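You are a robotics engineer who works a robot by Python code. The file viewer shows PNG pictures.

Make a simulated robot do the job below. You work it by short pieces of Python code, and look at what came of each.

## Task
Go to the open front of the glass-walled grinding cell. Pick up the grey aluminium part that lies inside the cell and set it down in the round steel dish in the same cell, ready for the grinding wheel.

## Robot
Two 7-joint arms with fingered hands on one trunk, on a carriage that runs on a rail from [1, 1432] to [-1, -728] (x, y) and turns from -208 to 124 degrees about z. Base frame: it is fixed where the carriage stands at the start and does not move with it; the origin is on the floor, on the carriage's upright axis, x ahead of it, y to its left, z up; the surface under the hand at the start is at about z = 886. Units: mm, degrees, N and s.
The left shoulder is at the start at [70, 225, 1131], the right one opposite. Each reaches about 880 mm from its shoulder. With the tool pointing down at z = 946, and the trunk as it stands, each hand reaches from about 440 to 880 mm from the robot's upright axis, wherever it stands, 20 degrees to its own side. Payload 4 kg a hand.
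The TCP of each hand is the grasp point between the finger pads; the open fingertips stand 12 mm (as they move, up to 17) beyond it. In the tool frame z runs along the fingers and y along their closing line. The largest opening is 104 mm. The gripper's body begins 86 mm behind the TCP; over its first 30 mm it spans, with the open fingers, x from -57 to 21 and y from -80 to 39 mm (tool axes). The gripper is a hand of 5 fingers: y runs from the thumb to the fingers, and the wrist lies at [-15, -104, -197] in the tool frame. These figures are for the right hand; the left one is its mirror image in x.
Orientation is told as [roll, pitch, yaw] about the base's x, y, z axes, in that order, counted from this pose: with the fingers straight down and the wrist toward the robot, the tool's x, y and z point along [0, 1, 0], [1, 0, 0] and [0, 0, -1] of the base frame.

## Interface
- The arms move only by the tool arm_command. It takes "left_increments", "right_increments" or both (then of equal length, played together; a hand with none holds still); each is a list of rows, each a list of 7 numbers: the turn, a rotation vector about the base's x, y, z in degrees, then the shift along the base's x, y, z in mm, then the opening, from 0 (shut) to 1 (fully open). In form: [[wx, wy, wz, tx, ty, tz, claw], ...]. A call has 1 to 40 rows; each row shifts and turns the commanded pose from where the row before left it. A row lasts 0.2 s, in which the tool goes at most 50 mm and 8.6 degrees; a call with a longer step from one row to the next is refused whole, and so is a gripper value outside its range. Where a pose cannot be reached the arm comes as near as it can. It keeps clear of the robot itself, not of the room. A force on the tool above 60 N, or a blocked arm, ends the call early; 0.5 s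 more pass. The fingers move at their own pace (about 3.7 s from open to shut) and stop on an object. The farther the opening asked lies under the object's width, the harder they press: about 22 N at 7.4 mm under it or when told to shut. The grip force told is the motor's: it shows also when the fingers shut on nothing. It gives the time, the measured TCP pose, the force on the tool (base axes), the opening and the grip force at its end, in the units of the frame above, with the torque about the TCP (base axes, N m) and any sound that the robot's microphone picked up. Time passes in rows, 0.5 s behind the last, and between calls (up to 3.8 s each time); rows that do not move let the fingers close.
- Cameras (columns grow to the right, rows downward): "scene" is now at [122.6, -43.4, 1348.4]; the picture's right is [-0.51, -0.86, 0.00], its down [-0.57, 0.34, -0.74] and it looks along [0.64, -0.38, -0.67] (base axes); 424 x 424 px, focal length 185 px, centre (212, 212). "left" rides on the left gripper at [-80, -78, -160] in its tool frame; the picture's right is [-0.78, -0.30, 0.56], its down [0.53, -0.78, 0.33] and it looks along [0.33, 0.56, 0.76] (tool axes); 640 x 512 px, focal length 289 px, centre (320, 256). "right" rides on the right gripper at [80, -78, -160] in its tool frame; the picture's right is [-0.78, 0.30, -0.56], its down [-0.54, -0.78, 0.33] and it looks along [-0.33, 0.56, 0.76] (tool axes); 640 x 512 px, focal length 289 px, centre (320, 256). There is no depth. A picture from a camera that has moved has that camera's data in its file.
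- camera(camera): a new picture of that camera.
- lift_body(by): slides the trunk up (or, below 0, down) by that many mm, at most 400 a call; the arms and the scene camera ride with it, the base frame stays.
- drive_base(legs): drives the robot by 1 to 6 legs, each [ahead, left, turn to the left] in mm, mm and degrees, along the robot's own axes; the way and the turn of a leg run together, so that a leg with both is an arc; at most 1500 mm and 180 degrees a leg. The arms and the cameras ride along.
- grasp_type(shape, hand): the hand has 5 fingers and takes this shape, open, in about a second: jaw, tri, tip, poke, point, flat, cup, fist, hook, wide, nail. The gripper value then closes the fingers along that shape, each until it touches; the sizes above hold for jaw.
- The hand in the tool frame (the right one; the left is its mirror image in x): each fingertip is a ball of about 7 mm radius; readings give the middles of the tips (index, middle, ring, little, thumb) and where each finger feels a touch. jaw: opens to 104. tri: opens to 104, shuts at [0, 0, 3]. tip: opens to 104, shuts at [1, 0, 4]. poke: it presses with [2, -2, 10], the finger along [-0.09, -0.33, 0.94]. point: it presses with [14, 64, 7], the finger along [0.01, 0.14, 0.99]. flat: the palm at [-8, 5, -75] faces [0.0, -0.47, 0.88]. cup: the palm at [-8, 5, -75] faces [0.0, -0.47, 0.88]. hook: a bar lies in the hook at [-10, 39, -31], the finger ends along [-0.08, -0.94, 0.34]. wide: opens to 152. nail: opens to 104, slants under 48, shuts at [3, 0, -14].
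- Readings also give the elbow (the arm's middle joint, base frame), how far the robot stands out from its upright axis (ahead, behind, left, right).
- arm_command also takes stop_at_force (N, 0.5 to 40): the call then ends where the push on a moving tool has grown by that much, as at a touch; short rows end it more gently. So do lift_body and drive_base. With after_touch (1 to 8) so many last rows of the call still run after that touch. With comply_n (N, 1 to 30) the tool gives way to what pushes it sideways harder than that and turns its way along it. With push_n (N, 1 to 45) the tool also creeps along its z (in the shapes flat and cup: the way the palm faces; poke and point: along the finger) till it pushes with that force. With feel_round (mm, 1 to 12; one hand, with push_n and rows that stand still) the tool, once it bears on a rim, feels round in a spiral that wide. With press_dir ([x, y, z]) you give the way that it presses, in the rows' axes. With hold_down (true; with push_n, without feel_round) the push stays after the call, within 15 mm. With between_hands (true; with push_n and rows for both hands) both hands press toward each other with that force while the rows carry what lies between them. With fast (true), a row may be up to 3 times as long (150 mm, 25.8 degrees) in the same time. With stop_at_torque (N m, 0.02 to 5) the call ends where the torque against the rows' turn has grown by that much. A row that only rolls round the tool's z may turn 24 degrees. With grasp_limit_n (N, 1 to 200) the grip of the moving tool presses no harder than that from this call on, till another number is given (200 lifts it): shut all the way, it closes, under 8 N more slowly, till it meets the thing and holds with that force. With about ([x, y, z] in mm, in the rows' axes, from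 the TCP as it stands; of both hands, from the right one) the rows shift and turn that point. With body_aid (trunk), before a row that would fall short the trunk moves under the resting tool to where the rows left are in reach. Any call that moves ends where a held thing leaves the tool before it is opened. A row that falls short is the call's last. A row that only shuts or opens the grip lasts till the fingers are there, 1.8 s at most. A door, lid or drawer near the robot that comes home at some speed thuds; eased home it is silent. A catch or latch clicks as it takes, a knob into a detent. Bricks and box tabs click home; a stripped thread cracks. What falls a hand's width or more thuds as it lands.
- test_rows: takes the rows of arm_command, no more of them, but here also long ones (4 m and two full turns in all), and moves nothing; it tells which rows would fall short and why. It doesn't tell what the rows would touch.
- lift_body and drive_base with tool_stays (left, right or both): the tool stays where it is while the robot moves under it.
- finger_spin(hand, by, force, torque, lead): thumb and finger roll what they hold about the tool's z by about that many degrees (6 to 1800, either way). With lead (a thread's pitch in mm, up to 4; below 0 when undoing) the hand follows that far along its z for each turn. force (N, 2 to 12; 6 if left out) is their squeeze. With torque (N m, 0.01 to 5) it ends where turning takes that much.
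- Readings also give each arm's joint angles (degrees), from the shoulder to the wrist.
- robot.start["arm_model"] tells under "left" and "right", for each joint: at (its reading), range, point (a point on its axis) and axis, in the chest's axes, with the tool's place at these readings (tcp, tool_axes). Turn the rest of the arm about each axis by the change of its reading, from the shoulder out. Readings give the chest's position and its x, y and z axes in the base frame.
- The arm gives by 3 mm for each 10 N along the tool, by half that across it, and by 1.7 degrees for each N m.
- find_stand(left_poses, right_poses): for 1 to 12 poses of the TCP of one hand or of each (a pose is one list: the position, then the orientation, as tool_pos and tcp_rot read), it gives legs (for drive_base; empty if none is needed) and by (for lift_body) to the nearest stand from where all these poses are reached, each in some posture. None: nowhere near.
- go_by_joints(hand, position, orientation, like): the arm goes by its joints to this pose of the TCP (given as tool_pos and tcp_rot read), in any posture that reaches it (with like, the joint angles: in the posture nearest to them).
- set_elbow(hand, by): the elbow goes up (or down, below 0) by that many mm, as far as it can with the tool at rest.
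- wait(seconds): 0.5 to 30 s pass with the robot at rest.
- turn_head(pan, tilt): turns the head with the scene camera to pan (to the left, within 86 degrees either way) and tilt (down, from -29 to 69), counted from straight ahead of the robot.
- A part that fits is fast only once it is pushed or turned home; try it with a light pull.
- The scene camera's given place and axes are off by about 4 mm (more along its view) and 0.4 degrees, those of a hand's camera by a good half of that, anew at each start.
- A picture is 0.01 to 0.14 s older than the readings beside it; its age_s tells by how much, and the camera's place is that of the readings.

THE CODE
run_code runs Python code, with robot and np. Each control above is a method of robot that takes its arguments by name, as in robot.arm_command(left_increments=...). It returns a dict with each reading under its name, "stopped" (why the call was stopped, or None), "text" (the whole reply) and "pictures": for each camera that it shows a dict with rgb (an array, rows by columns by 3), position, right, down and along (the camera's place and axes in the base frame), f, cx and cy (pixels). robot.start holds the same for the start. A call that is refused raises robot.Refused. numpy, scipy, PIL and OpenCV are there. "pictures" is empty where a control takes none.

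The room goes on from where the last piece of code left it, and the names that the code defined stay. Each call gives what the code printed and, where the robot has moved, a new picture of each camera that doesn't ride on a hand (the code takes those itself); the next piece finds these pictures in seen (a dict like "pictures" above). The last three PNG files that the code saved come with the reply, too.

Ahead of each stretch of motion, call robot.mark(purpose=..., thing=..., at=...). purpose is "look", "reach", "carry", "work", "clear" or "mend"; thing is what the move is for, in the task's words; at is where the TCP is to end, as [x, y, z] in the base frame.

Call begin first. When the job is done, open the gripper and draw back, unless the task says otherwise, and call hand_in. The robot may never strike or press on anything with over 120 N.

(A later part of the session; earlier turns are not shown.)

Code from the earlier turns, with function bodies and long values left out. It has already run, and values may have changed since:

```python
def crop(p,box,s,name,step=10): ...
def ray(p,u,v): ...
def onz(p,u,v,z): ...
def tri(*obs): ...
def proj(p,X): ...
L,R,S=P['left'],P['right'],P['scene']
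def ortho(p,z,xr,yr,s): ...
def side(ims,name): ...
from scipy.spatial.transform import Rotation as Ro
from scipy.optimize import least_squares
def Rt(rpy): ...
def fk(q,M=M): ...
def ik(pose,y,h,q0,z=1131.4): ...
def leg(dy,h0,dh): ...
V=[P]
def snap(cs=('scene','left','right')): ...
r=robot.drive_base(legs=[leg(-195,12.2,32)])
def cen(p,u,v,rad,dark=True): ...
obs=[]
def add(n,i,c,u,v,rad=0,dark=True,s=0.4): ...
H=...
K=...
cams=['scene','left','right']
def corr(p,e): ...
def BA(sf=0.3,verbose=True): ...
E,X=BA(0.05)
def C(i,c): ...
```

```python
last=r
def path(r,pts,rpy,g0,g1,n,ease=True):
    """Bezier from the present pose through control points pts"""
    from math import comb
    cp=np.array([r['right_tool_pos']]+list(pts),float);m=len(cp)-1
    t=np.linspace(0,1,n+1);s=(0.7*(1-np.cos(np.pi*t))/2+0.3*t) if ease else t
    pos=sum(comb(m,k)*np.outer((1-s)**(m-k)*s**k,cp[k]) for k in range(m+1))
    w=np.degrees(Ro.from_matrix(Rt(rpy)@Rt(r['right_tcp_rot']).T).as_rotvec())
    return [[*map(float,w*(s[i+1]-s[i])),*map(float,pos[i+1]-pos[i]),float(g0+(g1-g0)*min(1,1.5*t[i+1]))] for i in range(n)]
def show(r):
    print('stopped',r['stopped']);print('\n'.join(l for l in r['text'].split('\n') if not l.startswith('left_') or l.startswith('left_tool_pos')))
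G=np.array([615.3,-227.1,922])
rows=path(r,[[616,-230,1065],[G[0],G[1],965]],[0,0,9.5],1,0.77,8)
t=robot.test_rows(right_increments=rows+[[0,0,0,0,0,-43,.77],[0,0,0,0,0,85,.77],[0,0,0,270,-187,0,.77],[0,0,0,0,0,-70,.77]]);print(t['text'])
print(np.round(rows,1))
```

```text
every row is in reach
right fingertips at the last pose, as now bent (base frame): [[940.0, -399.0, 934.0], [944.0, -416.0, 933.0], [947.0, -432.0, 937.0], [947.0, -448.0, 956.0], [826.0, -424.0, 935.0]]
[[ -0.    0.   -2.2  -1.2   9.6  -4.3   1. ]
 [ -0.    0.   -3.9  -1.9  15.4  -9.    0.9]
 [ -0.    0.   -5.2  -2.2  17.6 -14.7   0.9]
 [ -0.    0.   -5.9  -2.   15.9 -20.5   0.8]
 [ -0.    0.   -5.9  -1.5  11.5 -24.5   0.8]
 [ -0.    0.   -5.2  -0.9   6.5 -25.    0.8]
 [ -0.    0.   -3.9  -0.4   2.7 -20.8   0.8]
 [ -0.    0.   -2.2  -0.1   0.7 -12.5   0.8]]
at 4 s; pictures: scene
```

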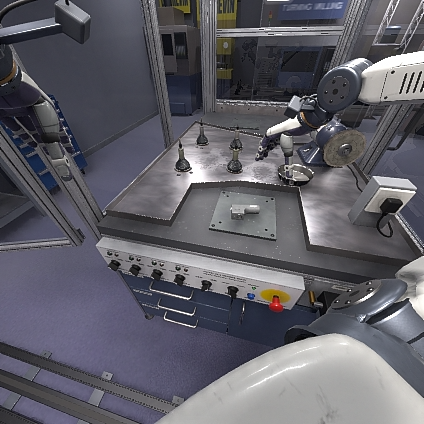

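```python
robot.mark(purpose='reach',thing='grey aluminium part',at=G.tolist())
r=robot.arm_command(right_increments=rows);show(r)
Q=snap(('scene','right'))
i=len(V)-1
side([ortho(C(i,'right'),932,(560,680),(-320,-180),4.5),ortho(C(i,'right'),950,(790,990),(-530,-340),3)],'a.png')
```

```text
stopped None
t: 6.1
left_tool_pos: [358.0, 76.5, 1197.4]
right_tool_pos: [613.6, -226.5, 965.8]
right_tcp_rot: [-0.2, 0.0, 9.5]
right_force: [0.2, 0.9, 0.0]
right_torque: [0.0, 0.0, -0.03]
right_finger_gap: 81.0
right_grasp_force: 0.0
right_shape: jaw
right_fingertips: [[6.6, 46.1, 4.3], [-10.5, 47.0, 4.2], [-27.1, 47.9, -0.1], [-43.1, 48.2, -14.6], [-0.4, -48.6, 2.5]]
right_joint angles: [-22.5, 131.1, 9.8, 123.8, 70.3, -53.8, 99.4]
right_elbow: [456.1, -522.2, 1332.8]
right joints allow a turn about the tool's z of: [110.0, -40.0]
trunk travel left (down, up): [-626.0, 314.0]
robot x, y, heading: [-2.7, -301.6, 43.9]
stands out: [1452.0, 540.0, 1489.0, 560.0]
chest position: [-0.2, -301.8, 1130.5]
chest axes: [[0.7177, 0.6963, 0.0], [-0.6963, 0.7177, -0.0002], [-0.0001, 0.0001, 1.0]]
head pan, tilt: [-30.8, 42.0]
at 6 s; pictures: scene, scene.png, right.png, a.png
```

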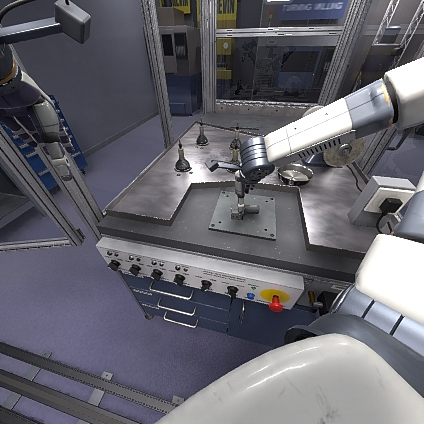

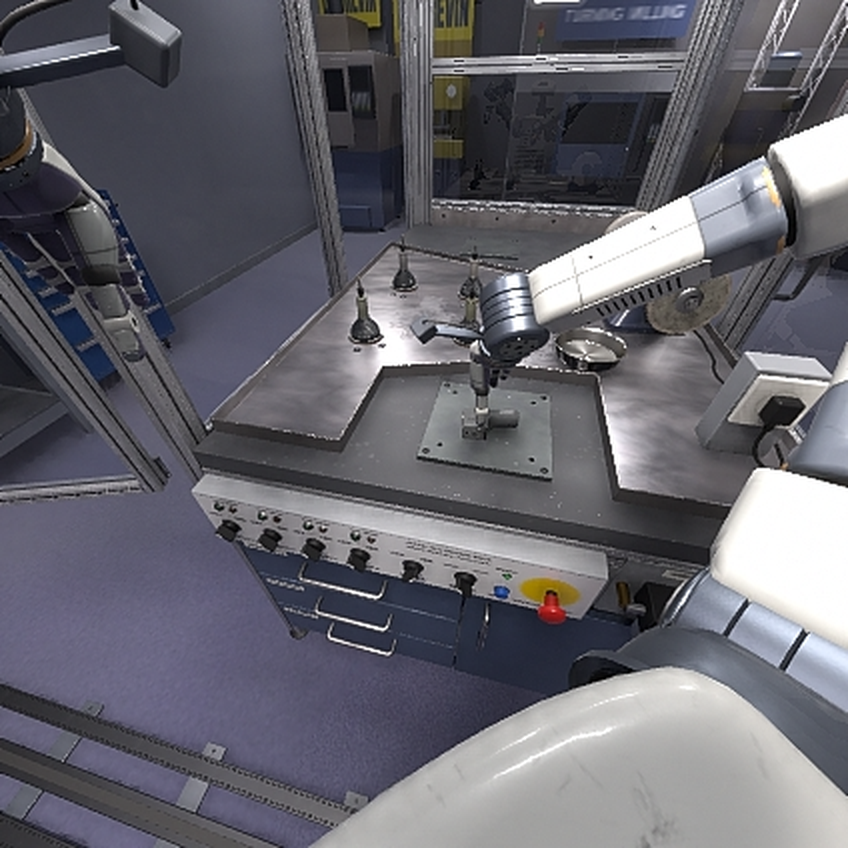

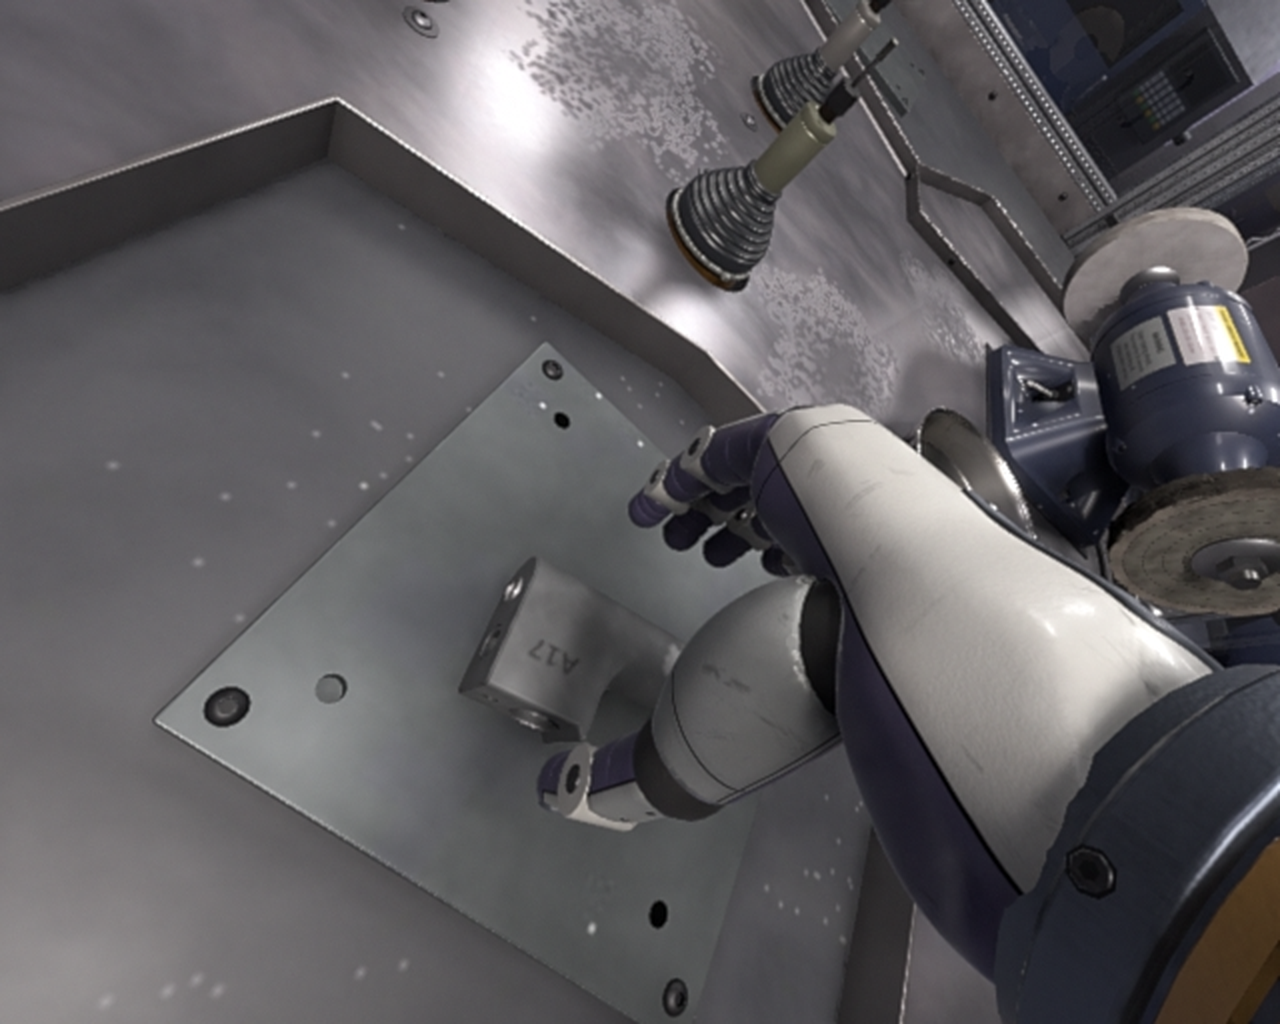

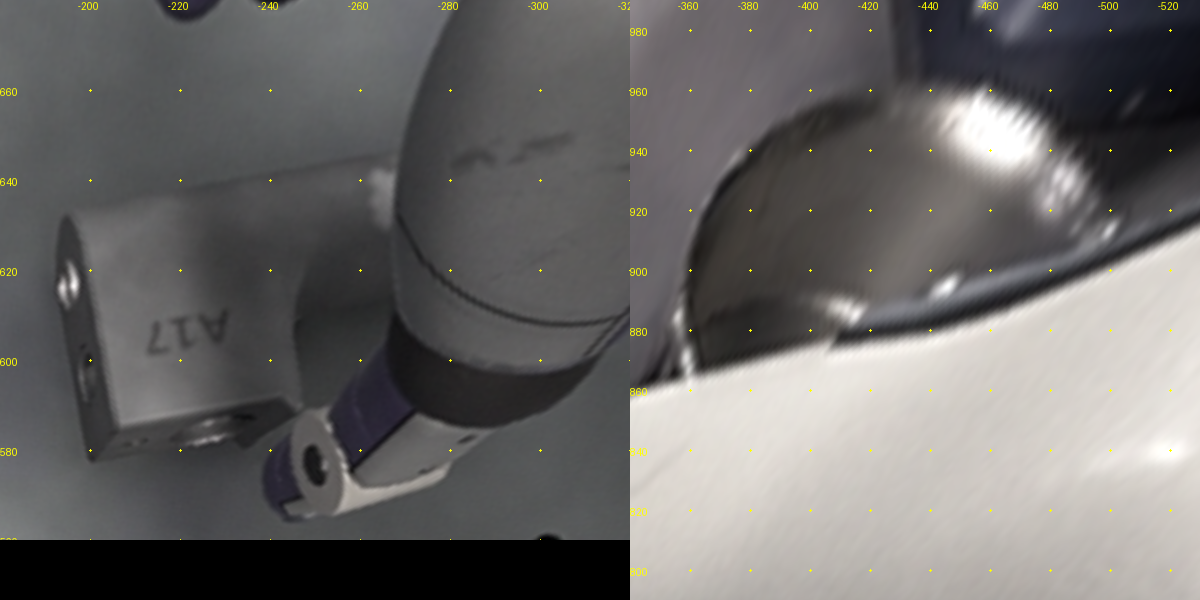

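```python
add('h2',3,'right',281,210,rad=6);add('h4',3,'right',329,457,rad=9);add('h1',3,'right',165.5,344.3)
add('s3',3,'right',296,464,rad=4,dark=False);add('c1',3,'right',168,49.5);add('t1',3,'right',448,20);add('hub',3,'right',626,289)
E,X=BA(0.1)
```

```text
[[ 0.18 -2.35  2.53  0.24  0.11  0.28  0.01]
 [-2.44  1.45  2.45 -0.07 -0.22  0.04  0.02]
 [ 0.85 -1.26  4.85  0.14  0.08  0.22 -0.  ]] 26.790280831230163
c1 [743.1 -12.2 922.7] [1.2, 1.3, 1.1, 0.8, 0.5]
c2 [515.4  -8.9 919.1] [0.5, 1.1, 1.3, 0.2]
c3 [ 806.9 -446.7  925.6] [0.3, 0.2, 0.4]
dish [ 889.4 -435.2  918.5] [0.5, 0.5]
h1 [ 562.3 -172.   901. ] [0.3, 0.3, 0.4, 0.3, 0.2, 0.1, 0.1, 0.1, 0.4]
h2 [ 715.6 -172.4  900.6] [0.2, 0.2, 0.0, 0.2, 0.2, 0.2, 0.1, 0.1, 0.1]
h3 [ 714.3 -325.7  901.7] [0.0, 0.1, 0.1, 0.1, 0.1, 0.2, 0.1]
h4 [ 561.9 -325.2  900.6] [0.1, 0.1, 0.1, 0.1, 0.1, 0.1, 0.0]
hub [ 922.6 -598.5 1040.2] [0.3, 0.4, 1.3, 0.3]
pc [ 584.8 -206.9  930.5] [0.8, 0.6, 0.2, 1.1, 0.5]
pl [ 588.3 -247.7  931.5] [0.4, 0.2, 0.7, 1.3]
s1 [ 724.4 -278.1  901.4] [0.1, 0.1, 0.2, 0.2, 0.0]
s2 [ 596.7 -264.5  900.5] [0.3, 0.1, 0.1, 0.2]
s3 [ 546.  -299.6  900.4] [0.0, 0.1, 0.1, 0.0]
t1 [ 926.2 -169.  1052.8] [0.2, 0.2, 1.8, 0.8]
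t2 [ 887.9   78.2 1048.5] [0.6, 0.4, 0.2]
at 6 s; pictures: none, as the robot has not moved
```

```python
G=np.array([616,-227.1,918])
robot.mark(purpose='reach',thing='grey aluminium part',at=G.tolist())
d=G-np.array([614.5,-226.8,965.4])
rows=[[0,0,0,*map(float,d*k),0.77] for k in (.15,.27,.28,.2,.1)]
r=robot.arm_command(right_increments=rows,stop_at_force=8);show(r)
if r['stopped'] is None:
    r=robot.arm_command(right_increments=[[0,0,0,0,0,0,0.0]]*2);show(r)
Q=snap(('right',))
```

```text
stopped None
t: 8.4
left_tool_pos: [358.2, 76.4, 1197.2]
right_tool_pos: [615.3, -229.2, 918.0]
right_tcp_rot: [-0.2, 0.0, 9.5]
right_force: [1.1, -0.6, -0.8]
right_torque: [-0.01, -0.01, 0.0]
right_finger_gap: 81.1
right_grasp_force: 0.0
right_shape: jaw
right_fingertips: [[6.6, 46.1, 4.3], [-10.5, 47.0, 4.2], [-27.1, 47.9, -0.1], [-43.1, 48.2, -14.6], [-0.4, -48.6, 2.5]]
right_joint angles: [-30.1, 129.5, 10.1, 124.1, 60.9, -52.9, 106.5]
right_elbow: [477.7, -512.5, 1310.0]
right joints allow a turn about the tool's z of: [110.0, -40.0]
trunk travel left (down, up): [-626.0, 314.0]
robot x, y, heading: [-2.7, -301.6, 43.9]
stands out: [1452.0, 540.0, 1489.0, 566.0]
chest position: [0.1, -301.9, 1130.5]
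chest axes: [[0.7177, 0.6963, -0.0001], [-0.6963, 0.7177, 0.0001], [0.0001, 0.0, 1.0]]
head pan, tilt: [-30.8, 42.0]
stopped None
t: 10.6
left_tool_pos: [358.1, 76.5, 1197.2]
right_tool_pos: [615.6, -228.9, 918.4]
right_tcp_rot: [-0.2, 0.0, 9.6]
right_force: [0.4, 0.8, 0.3]
right_mean force: [0.29, -0.04, -0.08]
right_torque: [-0.04, -0.05, 0.02]
right_finger_gap: 42.1
right_grasp_force: 22.2
right_shape: jaw
right_fingertips: [[4.8, 30.1, 4.3], [-12.4, 28.2, 5.0], [-28.3, 27.8, -0.4], [-41.4, 25.4, -11.8], [1.2, -29.6, 2.7]]
right_touch: [[5.6, 25.3, 4.0], [-10.1, 25.2, 5.1], [-27.0, 23.2, 2.5], -, [-0.4, -30.8, -0.9]]
right_joint angles: [-30.1, 129.5, 10.2, 124.0, 60.9, -52.9, 106.4]
right_elbow: [477.7, -512.5, 1310.0]
right joints allow a turn about the tool's z of: [110.0, -40.0]
trunk travel left (down, up): [-626.0, 314.0]
robot x, y, heading: [-2.7, -301.6, 43.9]
stands out: [1452.0, 540.0, 1489.0, 566.0]
chest position: [-0.0, -301.8, 1130.5]
chest axes: [[0.7177, 0.6963, -0.0001], [-0.6963, 0.7177, 0.0], [0.0, 0.0001, 1.0]]
head pan, tilt: [-30.8, 42.0]
at 11 s; pictures: scene, right.png
```

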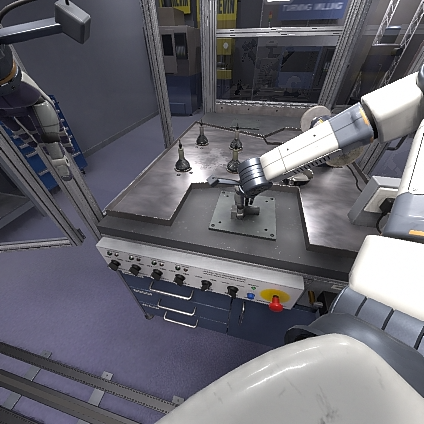

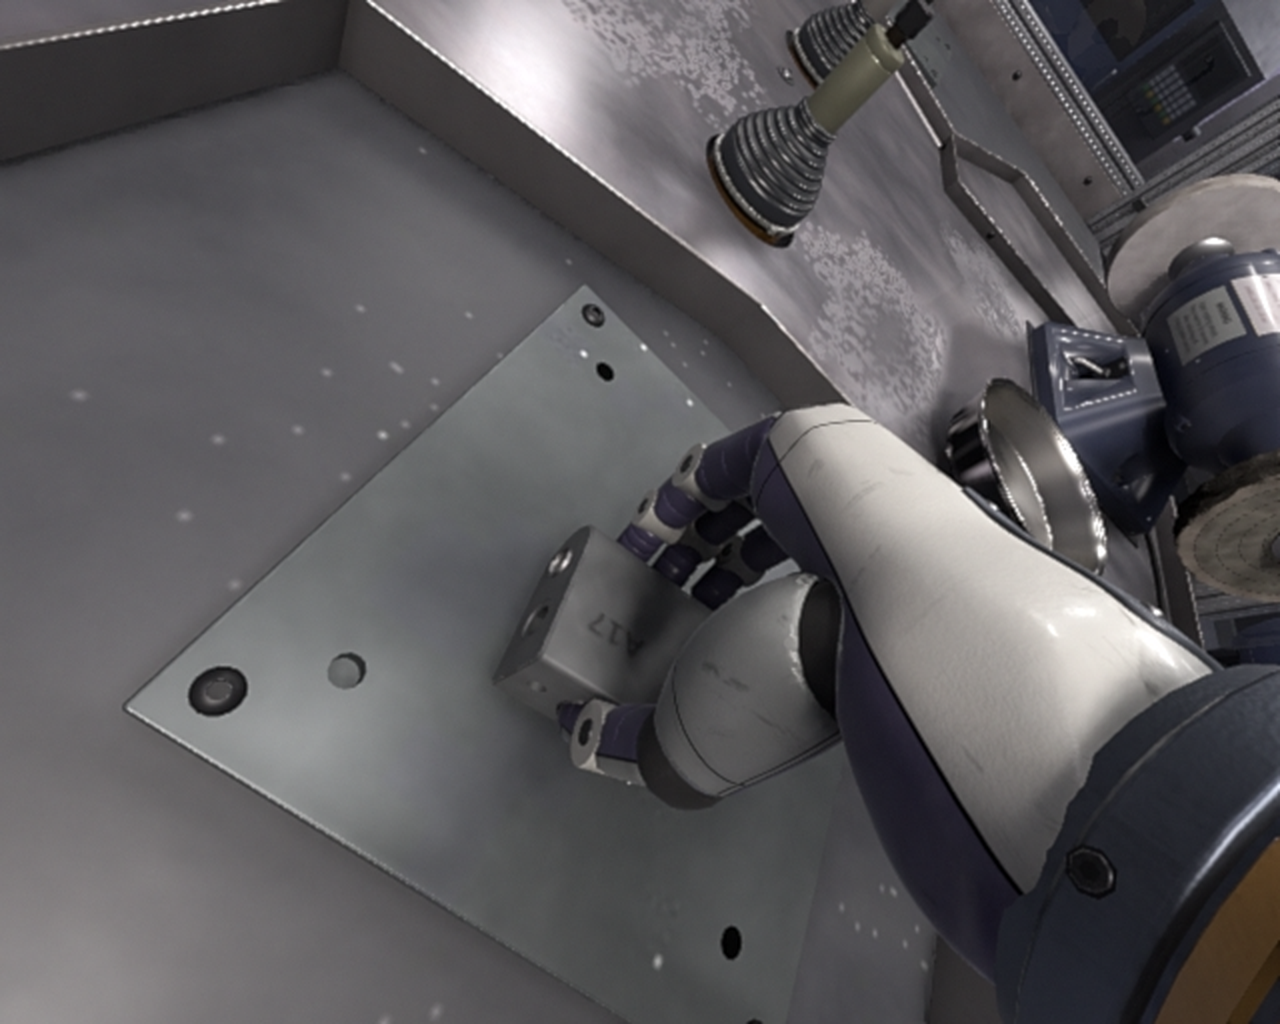

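```python
iG=len(V)-1;rG=r
im0=ortho(C(iG,'right'),931,(560,680),(-320,-180),4.5)
D=np.array([889.5,-435,918.5])
T=D-Rt([0,0,9.5])@np.array([-19,-1,0]);T[2]=990
print(T)
p0=np.array(r['right_tool_pos'])
rows=path(r,[p0+[0,0,70],p0+[15,-10,125],T+[-70,48,35],T],[0,0,9.5],0,0,16)
print(np.round(p0+np.cumsum(np.array(rows)[:,3:6],0)))
t=robot.test_rows(right_increments=rows);print(t['text'])
if 'every row is in reach' in t['text']:
    robot.mark(purpose='carry',thing='grey aluminium part to the round steel dish',at=[float(T[0]),float(T[1]),936])
    r=robot.arm_command(right_increments=rows);show(r)
    Q=snap(('scene','right'));i=len(V)-1
    side([im0,ortho(C(i,'right'),950,(790,990),(-530,-340),3),ortho(C(i,'right'),918.5,(790,990),(-530,-340),3)],'a.png')
```

```text
[ 887.35038109 -416.09552596  990.        ]
[[ 616. -229.  925.]
 [ 616. -229.  936.]
 [ 618. -230.  949.]
 [ 622. -233.  964.]
 [ 629. -238.  979.]
 [ 642. -247.  994.]
 [ 662. -261. 1006.]
 [ 689. -279. 1014.]
 [ 721. -301. 1018.]
 [ 755. -325. 1019.]
 [ 790. -349. 1016.]
 [ 822. -371. 1011.]
 [ 847. -389. 1004.]
 [ 867. -402.  999.]
 [ 880. -411.  993.]
 [ 887. -416.  990.]]
every row is in reach
right fingertips at the last pose, as now bent (base frame): [[916.0, -405.0, 985.0], [918.0, -422.0, 984.0], [920.0, -438.0, 989.0], [919.0, -452.0, 1001.0], [858.0, -419.0, 986.0]]
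stopped None
t: 14.4
left_tool_pos: [358.4, 76.3, 1197.2]
right_tool_pos: [888.0, -416.3, 990.1]
right_tcp_rot: [-0.1, 0.1, 9.5]
right_force: [-0.2, 0.2, -3.2]
right_torque: [0.03, 0.0, 0.0]
right_finger_gap: 41.5
right_grasp_force: 22.1
right_shape: jaw
right_fingertips: [[6.3, 28.7, 4.8], [-11.1, 27.5, 2.9], [-28.6, 27.5, 1.2], [-41.4, 25.4, -11.8], [0.1, -29.9, 3.1]]
right_touch: [[5.6, 23.9, 3.7], [-11.4, 24.5, 4.7], [-27.4, 24.0, 3.3], -, [-1.3, -30.8, -0.4]]
right_joint angles: [-35.8, 114.5, 14.6, 62.8, 105.4, -44.2, 22.0]
right_elbow: [494.7, -563.6, 1237.8]
right joints allow a turn about the tool's z of: [80.0, -50.0]
trunk travel left (down, up): [-626.0, 314.0]
robot x, y, heading: [-2.7, -301.6, 43.9]
stands out: [1452.0, 540.0, 1489.0, 770.0]
chest position: [0.3, -302.0, 1130.7]
chest axes: [[0.7177, 0.6963, -0.0002], [-0.6963, 0.7177, 0.0003], [0.0003, -0.0001, 1.0]]
head pan, tilt: [-30.8, 42.0]
at 14 s; pictures: scene, scene.png, right.png, a.png
```

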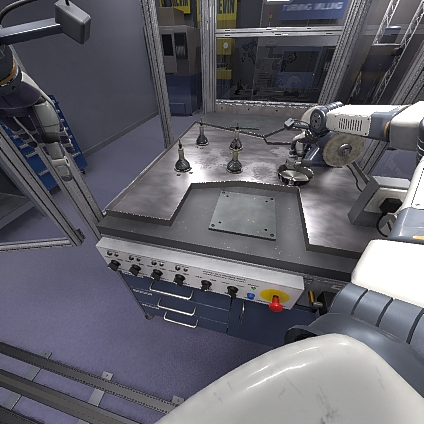

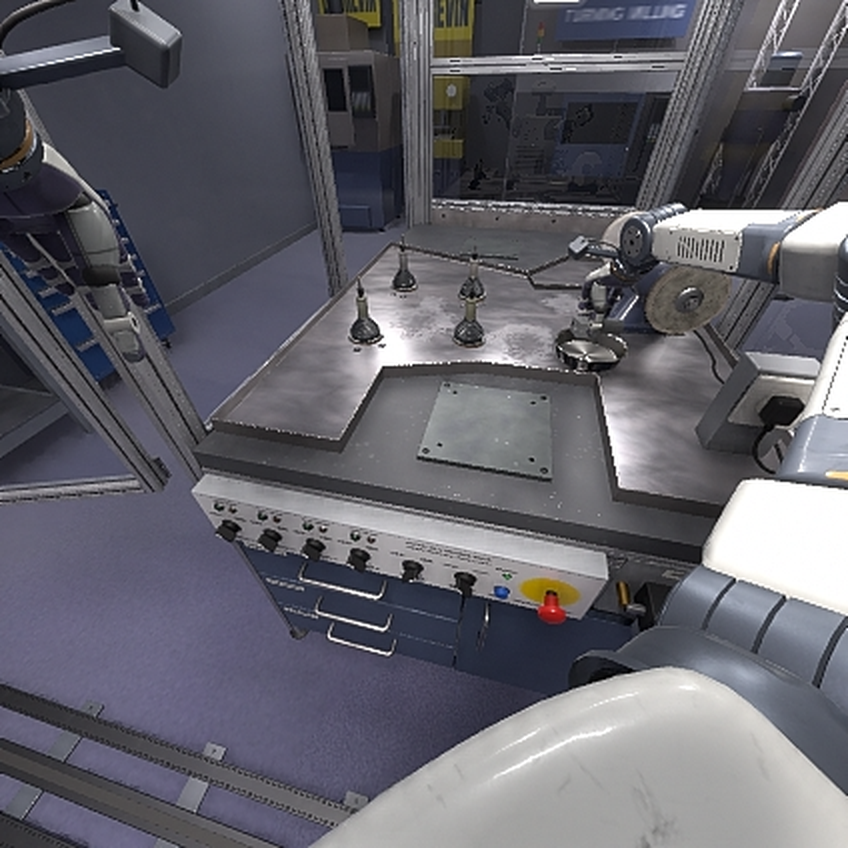

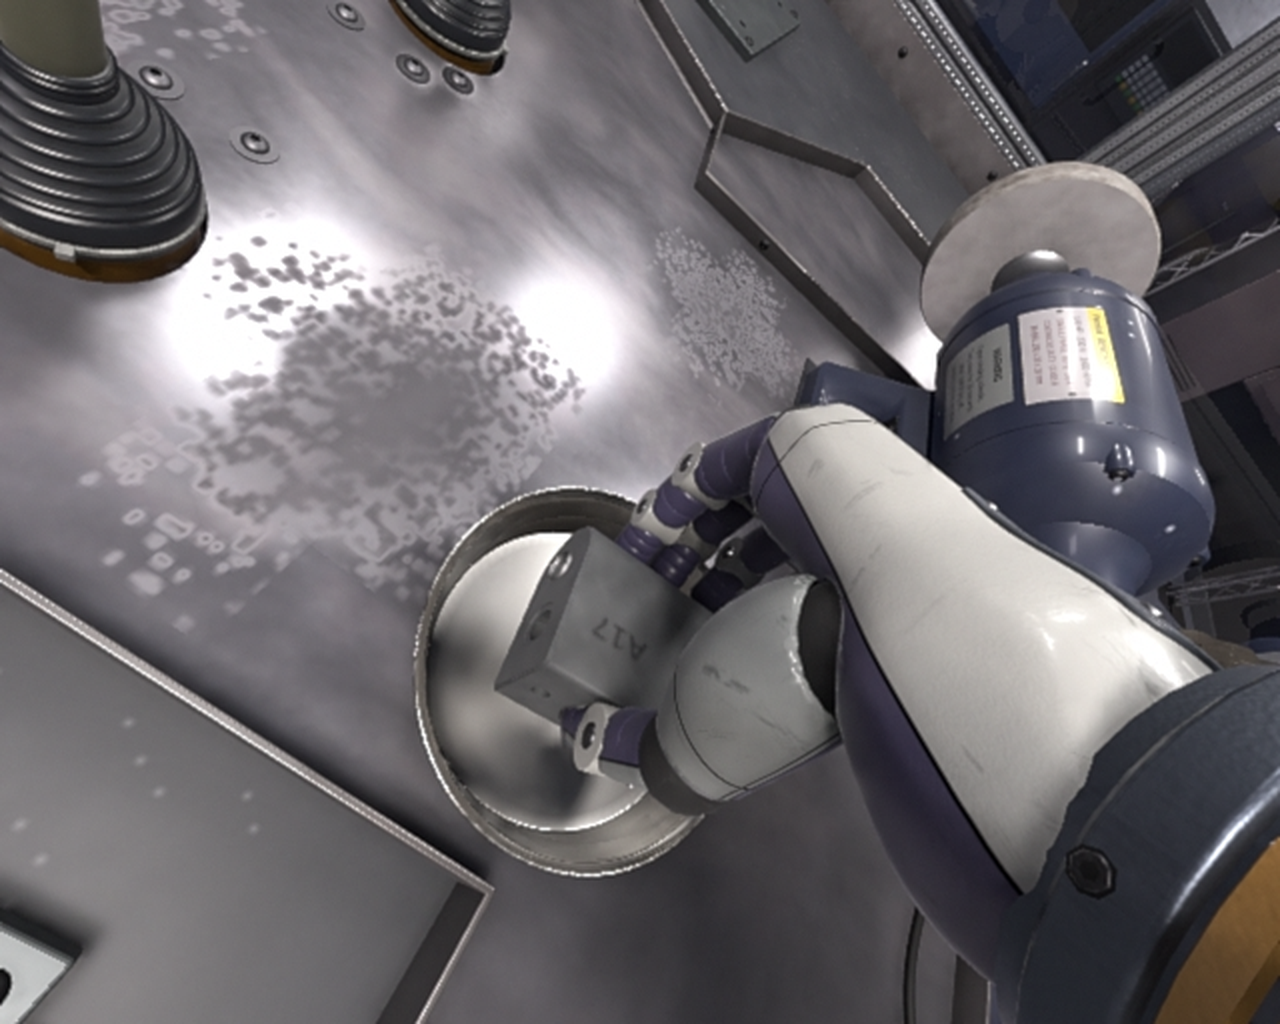

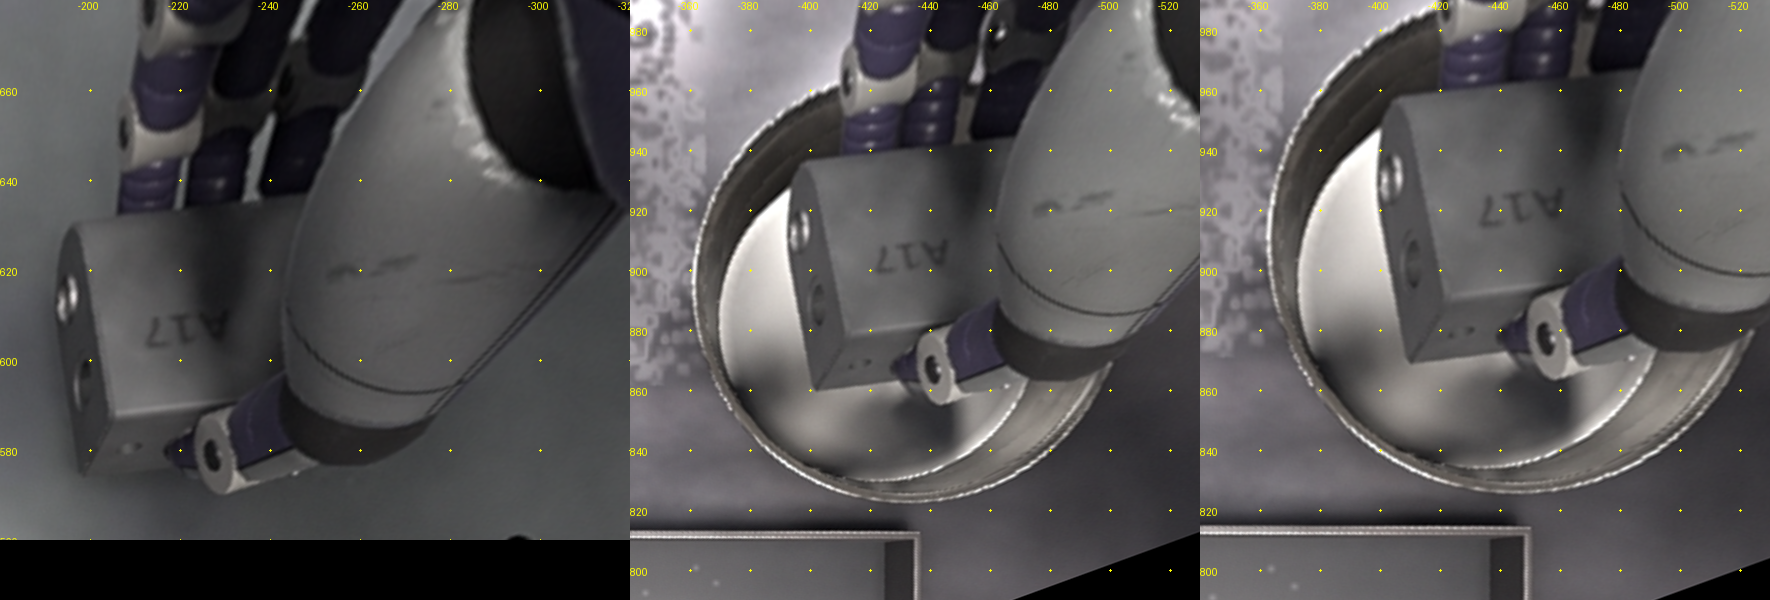

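```python
iD=len(V)-1
add('c3',iD,'right',246,444.5);add('h2',iG,'right',302.5,186,rad=7);add('h4',iG,'right',365.5,471,rad=11);add('h1',iG,'right',173.3,335.3)
Eold=E.copy()
def oc(i): return corr(V[i]['right'],Eold[2])
# points read from the top views (x,y,z) -> pixels
rim=[(iD,proj(oc(iD),[x,y,950])) for x,y in [(894,-361.5),(823.5,-434),(843,-383.5),(940,-378),(959,-405),(850,-489),(867,-500)]]
flo=[(iD,proj(oc(iD),[x,y,918.5])) for x,y in [(896,-372.8),(834.5,-434),(946,-399),(858,-482),(852,-391)]]
rim+=[(0,np.array(uv)) for uv in [(321,86.5),(308.5,96),(369.5,135),(350,152.8),(322,133),(356,105)]]
rim+=[(iG,np.array(uv)/2) for uv in [(998,379),(982,415),(1003,490),(1106,545),(1065,440)]]
flo+=[(0,np.array(uv)) for uv in [(321,103),(342,115.5),(355.5,140),(352,128)]]
E,X=BA(0.1)
def f(x):
    return np.r_[[np.linalg.norm(onz(C(i,'right'),*uv,x[2])[:2]-x[:2])-x[3] for i,uv in rim],[np.linalg.norm(onz(C(i,'right'),*uv,x[4])[:2]-x[:2])-x[5] for i,uv in flo]]
s=least_squares(f,[892,-435,950,71,918,62],loss='soft_l1');print(s.x.round(1),s.fun.round(1));Dish=s.x
Rr=Rt(r['right_tcp_rot']);p=np.array(r['right_tool_pos'])
for nm,uv,dz in [('top corner',(546/2,664/2),12.5),('bottom corner',(496/2,689/2),-17.5)]:
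    print(nm,(Rr.T@(onz(C(iD,'right'),*uv,p[2]+dz)-p)).round(1))
side([crop(V[iG]['right'],(230,240,380,400),5,'a.png'),crop(V[iD]['right'],(230,240,380,400),5,'a.png')],'a.png')
crop(V[iD]['scene'],(265,125,335,195),12,'b.png')
```

```text
[[ 0.24 -2.04  1.86  0.22  0.1   0.28  0.01]
 [-2.83  1.42  2.43 -0.05 -0.26  0.05  0.02]
 [ 1.24 -0.5   5.36  0.19  0.08  0.25  0.  ]] 31.37505070074928
c1 [744.4 -11.6 921.6] [1.2, 1.3, 1.0, 0.8, 0.5]
c2 [516.   -8.2 917.7] [0.5, 1.1, 1.3, 0.2]
c3 [ 813.9 -448.9  920.1] [0.4, 0.4, 0.5, 0.1]
dish [ 891.5 -436.1  917. ] [0.5, 0.5]
h1 [ 563.  -171.9  899.4] [0.3, 0.3, 0.4, 0.3, 0.2, 0.1, 0.1, 0.1, 0.2, 0.5]
h2 [ 717.  -172.3  899.1] [0.2, 0.2, 0.0, 0.2, 0.2, 0.2, 0.1, 0.1, 0.2, 0.1]
h3 [ 715.6 -326.2  900.2] [0.1, 0.1, 0.2, 0.1, 0.2, 0.2, 0.1]
h4 [ 562.7 -325.7  898.9] [0.1, 0.1, 0.1, 0.1, 0.1, 0.1, 0.2, 0.2]
hub [ 924.9 -600.3 1039.1] [0.3, 0.4, 1.3, 0.3]
pc [ 585.7 -207.   929. ] [0.8, 0.6, 0.2, 1.1, 0.5]
pl [ 589.1 -247.9  930.1] [0.4, 0.2, 0.7, 1.3]
s1 [ 725.8 -278.4  899.9] [0.1, 0.1, 0.2, 0.2, 0.0]
s2 [ 597.6 -264.7  898.9] [0.4, 0.1, 0.1, 0.2]
s3 [ 546.6 -300.1  899. ] [0.0, 0.1, 0.2, 0.1]
t1 [ 927.9 -168.9 1052.3] [0.1, 0.2, 1.9, 0.8]
t2 [ 889.8   79.1 1047.9] [0.6, 0.4, 0.2]
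[ 897.8 -436.9  942.6   75.   913.6   62.6] [-0.8 -1.5 -0.9 -0.9 -2.1 -1.2 -0.3 -1.   0.  -1.6  1.7  2.1  5.1  0.2
  0.6  3.   3.   4.4  0.3 -0.   0.1 -0.7  0.4  0.1 -0.1 -1.6  1.6]
top corner [ 24.1 -26.6 -12.5]
bottom corner [ 24.7 -30.6  17.5]
at 14 s; pictures: a.png, b.png
```

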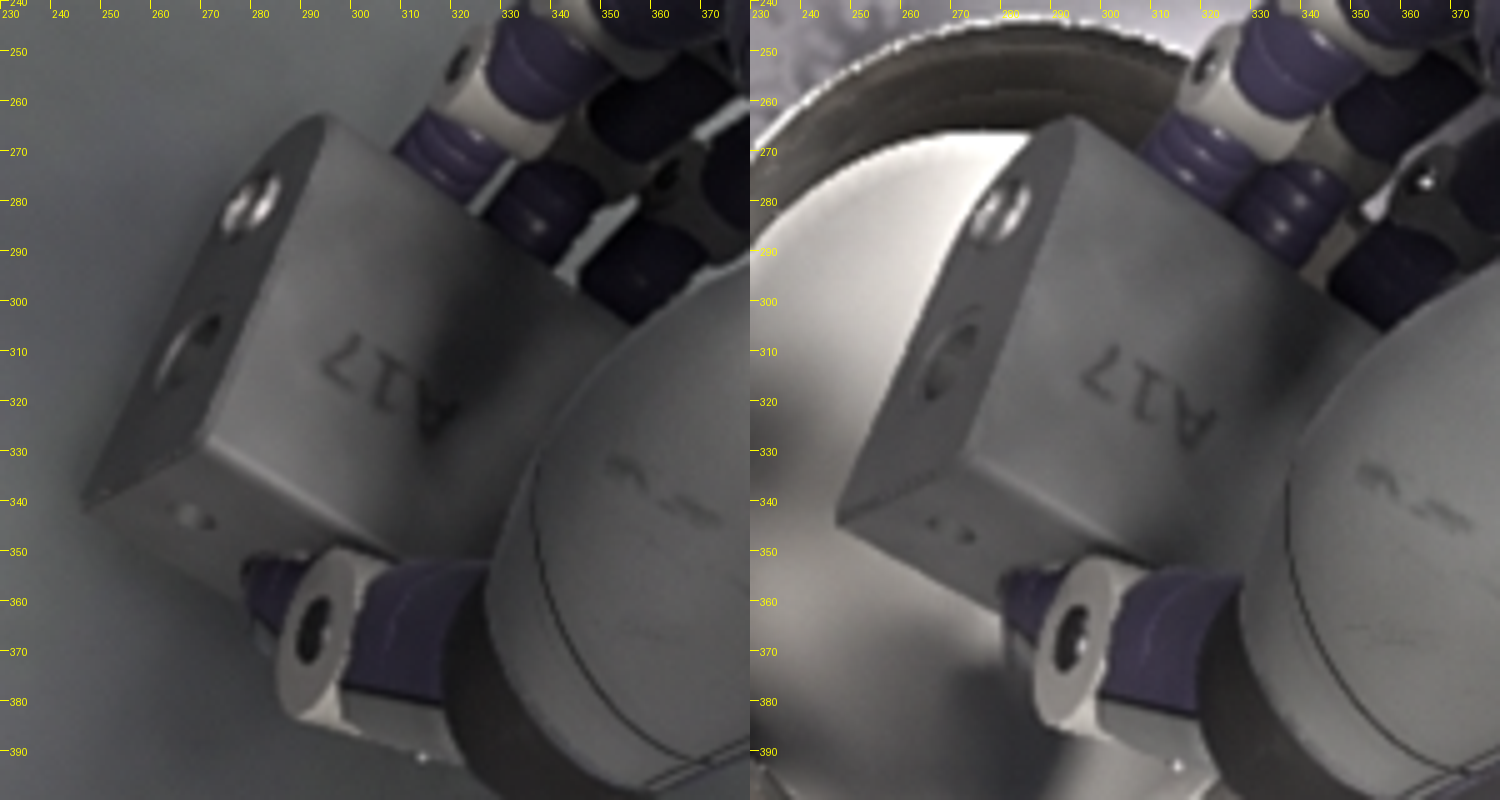

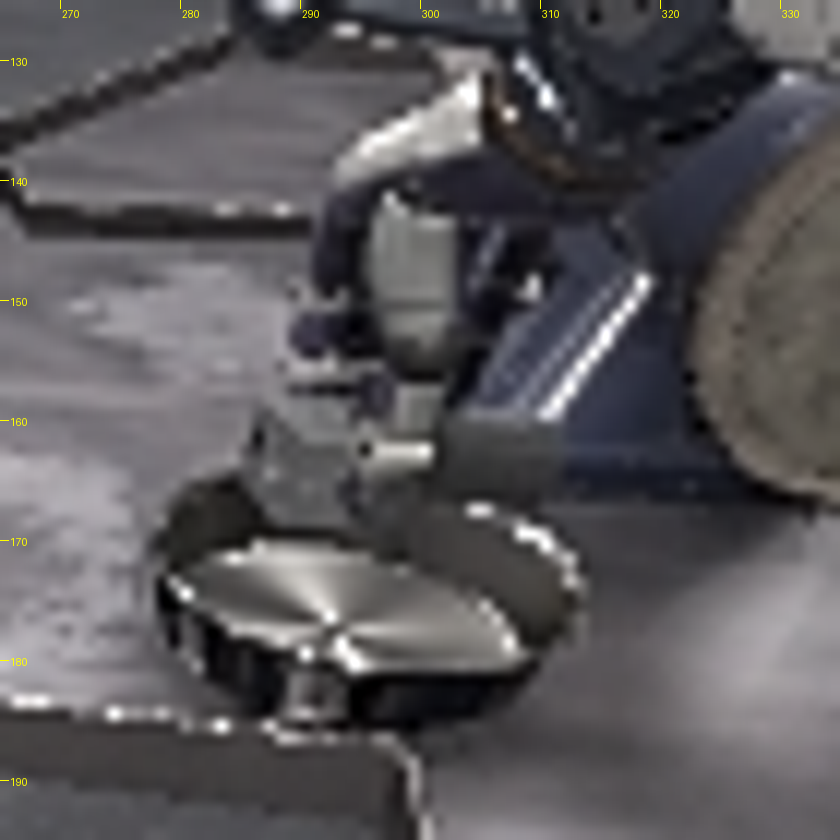

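```python
T=np.array([897.6,-436.6,0])-Rr@np.array([-20.5,-0.5,0]);T[2]=933
robot.mark(purpose='carry',thing='grey aluminium part into the round steel dish',at=T.round(1).tolist())
d=T-p
rows=[[0,0,0,float(d[0]*k),float(d[1]*k),dz,0] for k,dz in [(.35,-6),(.4,-10),(.25,-12),(0,-11),(0,-7),(0,-3.5)]]+[[0,0,0,0,0,-1.5,0]]*9
r=robot.arm_command(right_increments=rows,stop_at_force=3.5);show(r)
Q=snap(('scene','right'));crop(Q['scene'],(265,125,335,195),12,'b.png')
```

```text
stopped stopped in row 12 (right hand): the force on the tool changed by as much as was asked; the commanded pose now lies on the row's line, as far along as the tool got
t: 18.2
left_tool_pos: [358.1, 76.4, 1197.2]
right_tool_pos: [894.8, -415.8, 935.5]
right_tcp_rot: [0.1, 0.0, 9.5]
right_force: [-0.9, -0.9, -0.9]
right_torque: [-0.06, -0.05, 0.0]
right_finger_gap: 42.0
right_grasp_force: 22.0
right_shape: jaw
right_fingertips: [[5.4, 27.4, 4.2], [-11.1, 27.5, 2.9], [-27.0, 26.7, -0.5], [-41.4, 25.4, -11.8], [0.4, -30.7, 3.3]]
right_touch: [[5.5, 24.1, 3.6], [-11.2, 23.5, 4.5], [-27.3, 22.6, 2.0], -, [-2.9, -31.4, -2.9]]
right_joint angles: [-45.6, 114.0, 17.1, 61.0, 107.3, -37.6, 22.1]
right_elbow: [503.3, -555.7, 1217.5]
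right joints allow a turn about the tool's z of: [70.0, -40.0]
trunk travel left (down, up): [-626.0, 314.0]
robot x, y, heading: [-2.7, -301.6, 43.9]
stands out: [1452.0, 540.0, 1489.0, 775.0]
chest position: [-0.0, -301.9, 1130.7]
chest axes: [[0.7178, 0.6963, 0.0], [-0.6963, 0.7178, 0.0], [0.0001, 0.0, 1.0]]
head pan, tilt: [-30.8, 42.0]
stopped in row 12 (right hand): the force on the tool changed by as much as was asked; the commanded pose now lies on the row's line, as far along as the tool got
at 18 s; pictures: scene, scene.png, right.png, b.png
```

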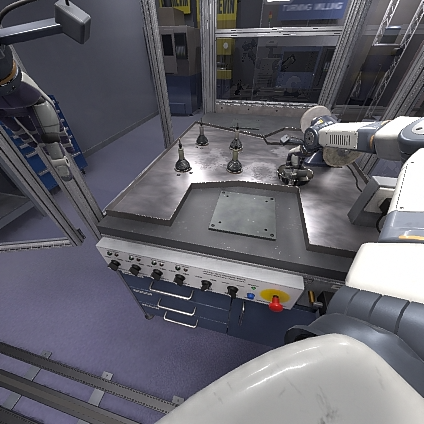

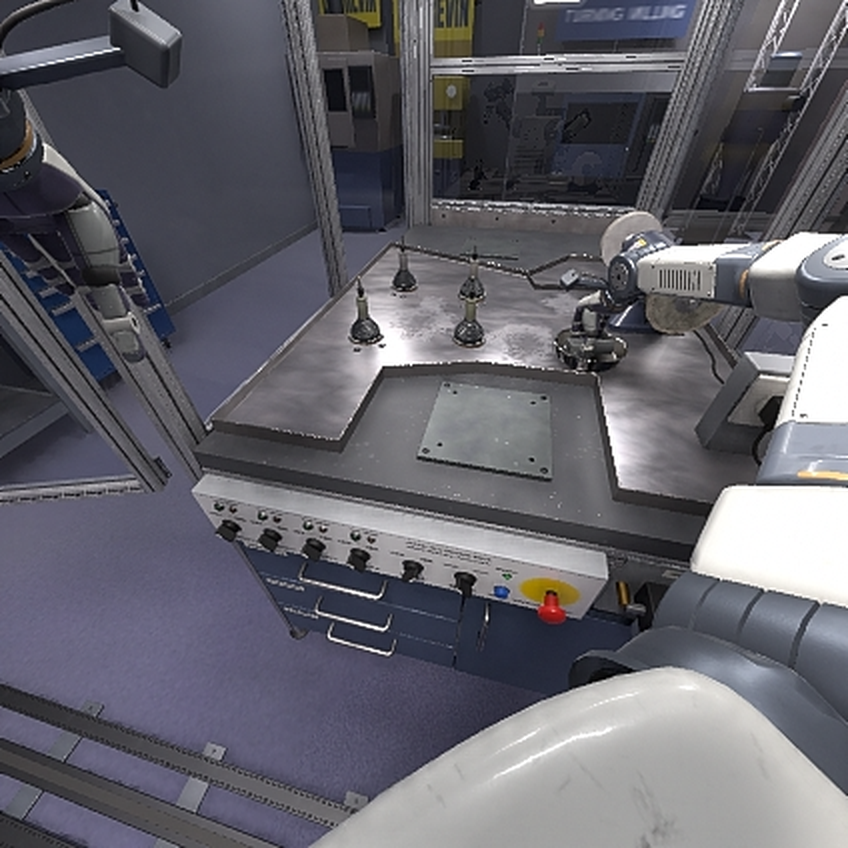

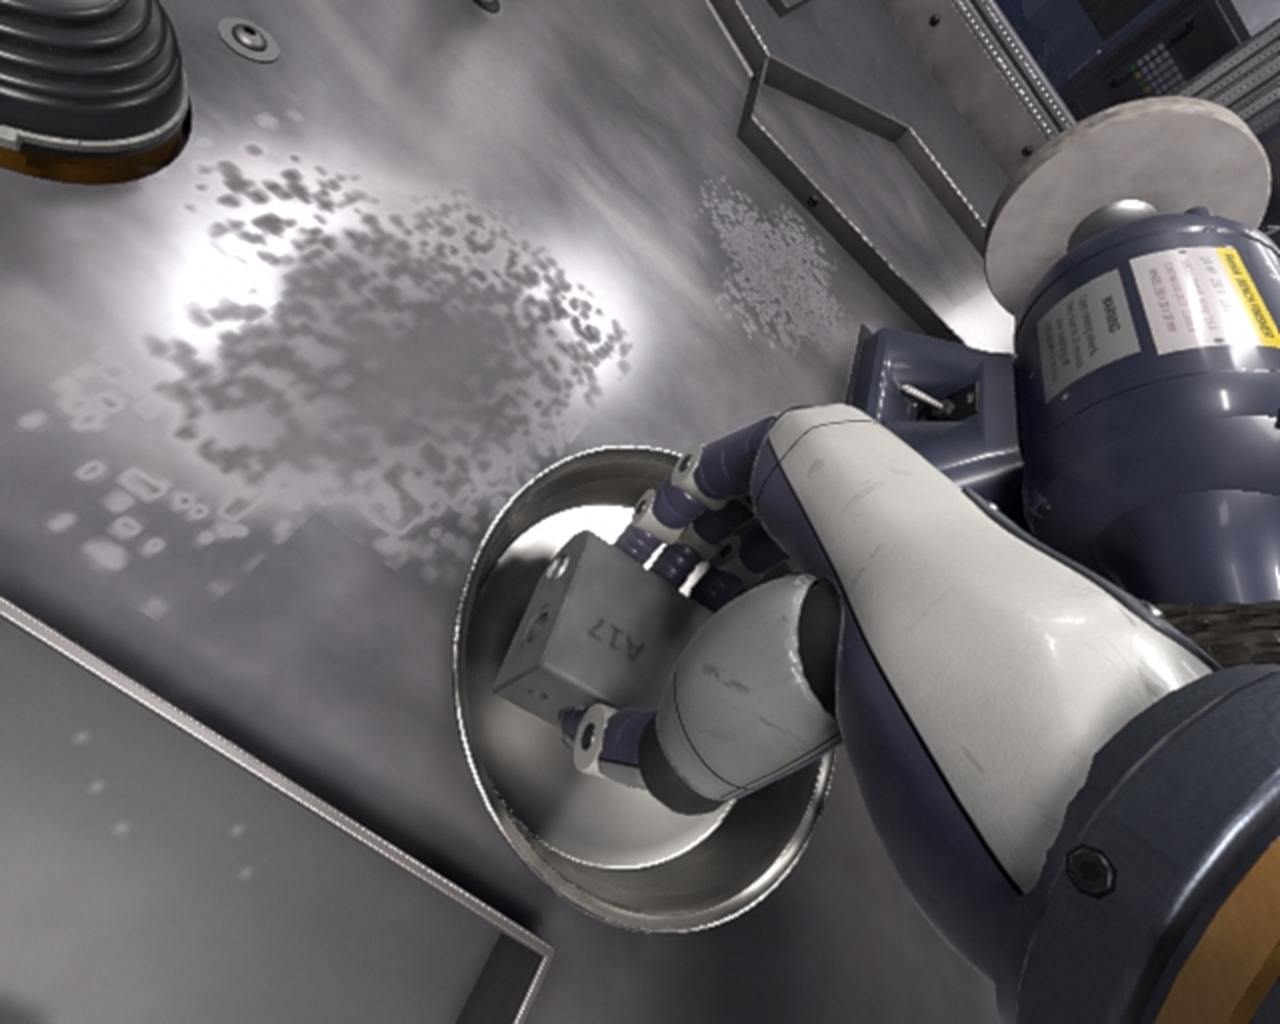

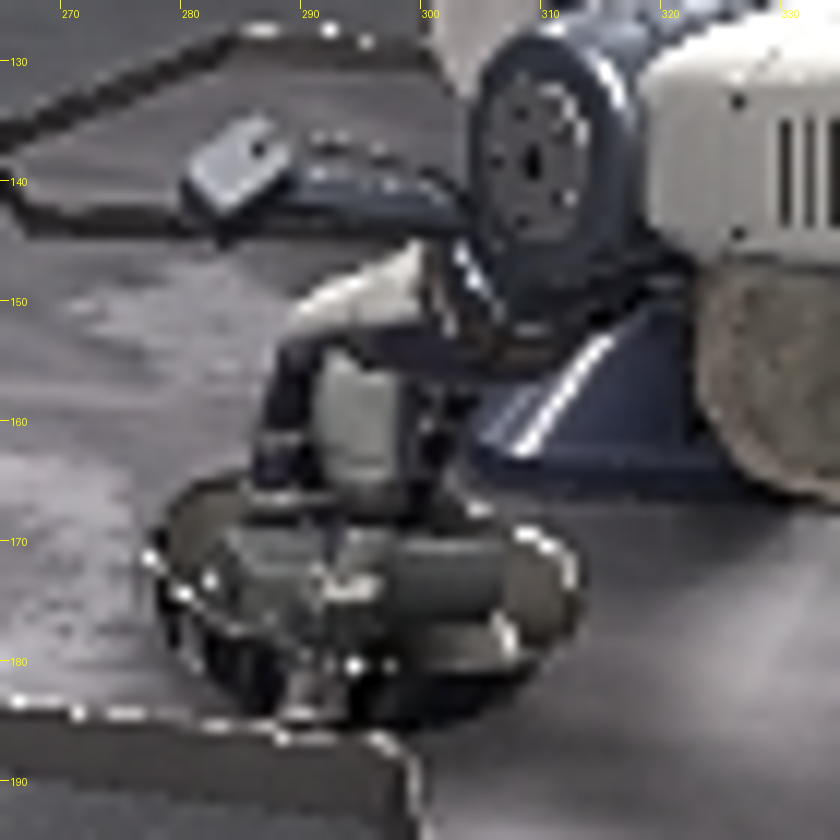

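```python
robot.mark(purpose='clear',thing='grey aluminium part in the round steel dish',at=[895,-416,935])
r=robot.arm_command(right_increments=[[0,0,0,0,0,-0.8,0.67],[0,0,0,0,0,0,0.67],[0,0,0,0,0,0,0.67]]);show(r)
Q=snap(('right',))
```

```text
stopped None
t: 19.7
left_tool_pos: [358.0, 76.4, 1197.2]
right_tool_pos: [895.0, -414.4, 934.4]
right_tcp_rot: [0.2, 0.0, 9.5]
right_force: [0.3, 0.0, 0.5]
right_mean force: [0.08, 0.22, -0.05]
right_torque: [0.03, 0.0, -0.02]
right_finger_gap: 69.0
right_grasp_force: 0.1
right_shape: jaw
right_fingertips: [[6.6, 41.8, 3.8], [-11.3, 41.1, 4.3], [-28.4, 41.6, -0.1], [-43.2, 44.6, -13.9], [0.6, -43.1, 3.2]]
right_joint angles: [-45.8, 113.9, 17.3, 61.0, 107.4, -37.4, 22.0]
right_elbow: [505.3, -557.8, 1216.7]
right joints allow a turn about the tool's z of: [70.0, -40.0]
trunk travel left (down, up): [-626.0, 314.0]
robot x, y, heading: [-2.7, -301.6, 43.9]
stands out: [1452.0, 540.0, 1489.0, 775.0]
chest position: [-0.1, -301.9, 1130.7]
chest axes: [[0.7177, 0.6963, 0.0], [-0.6963, 0.7177, 0.0], [0.0, 0.0, 1.0]]
head pan, tilt: [-30.8, 42.0]
at 20 s; pictures: scene, right.png
```

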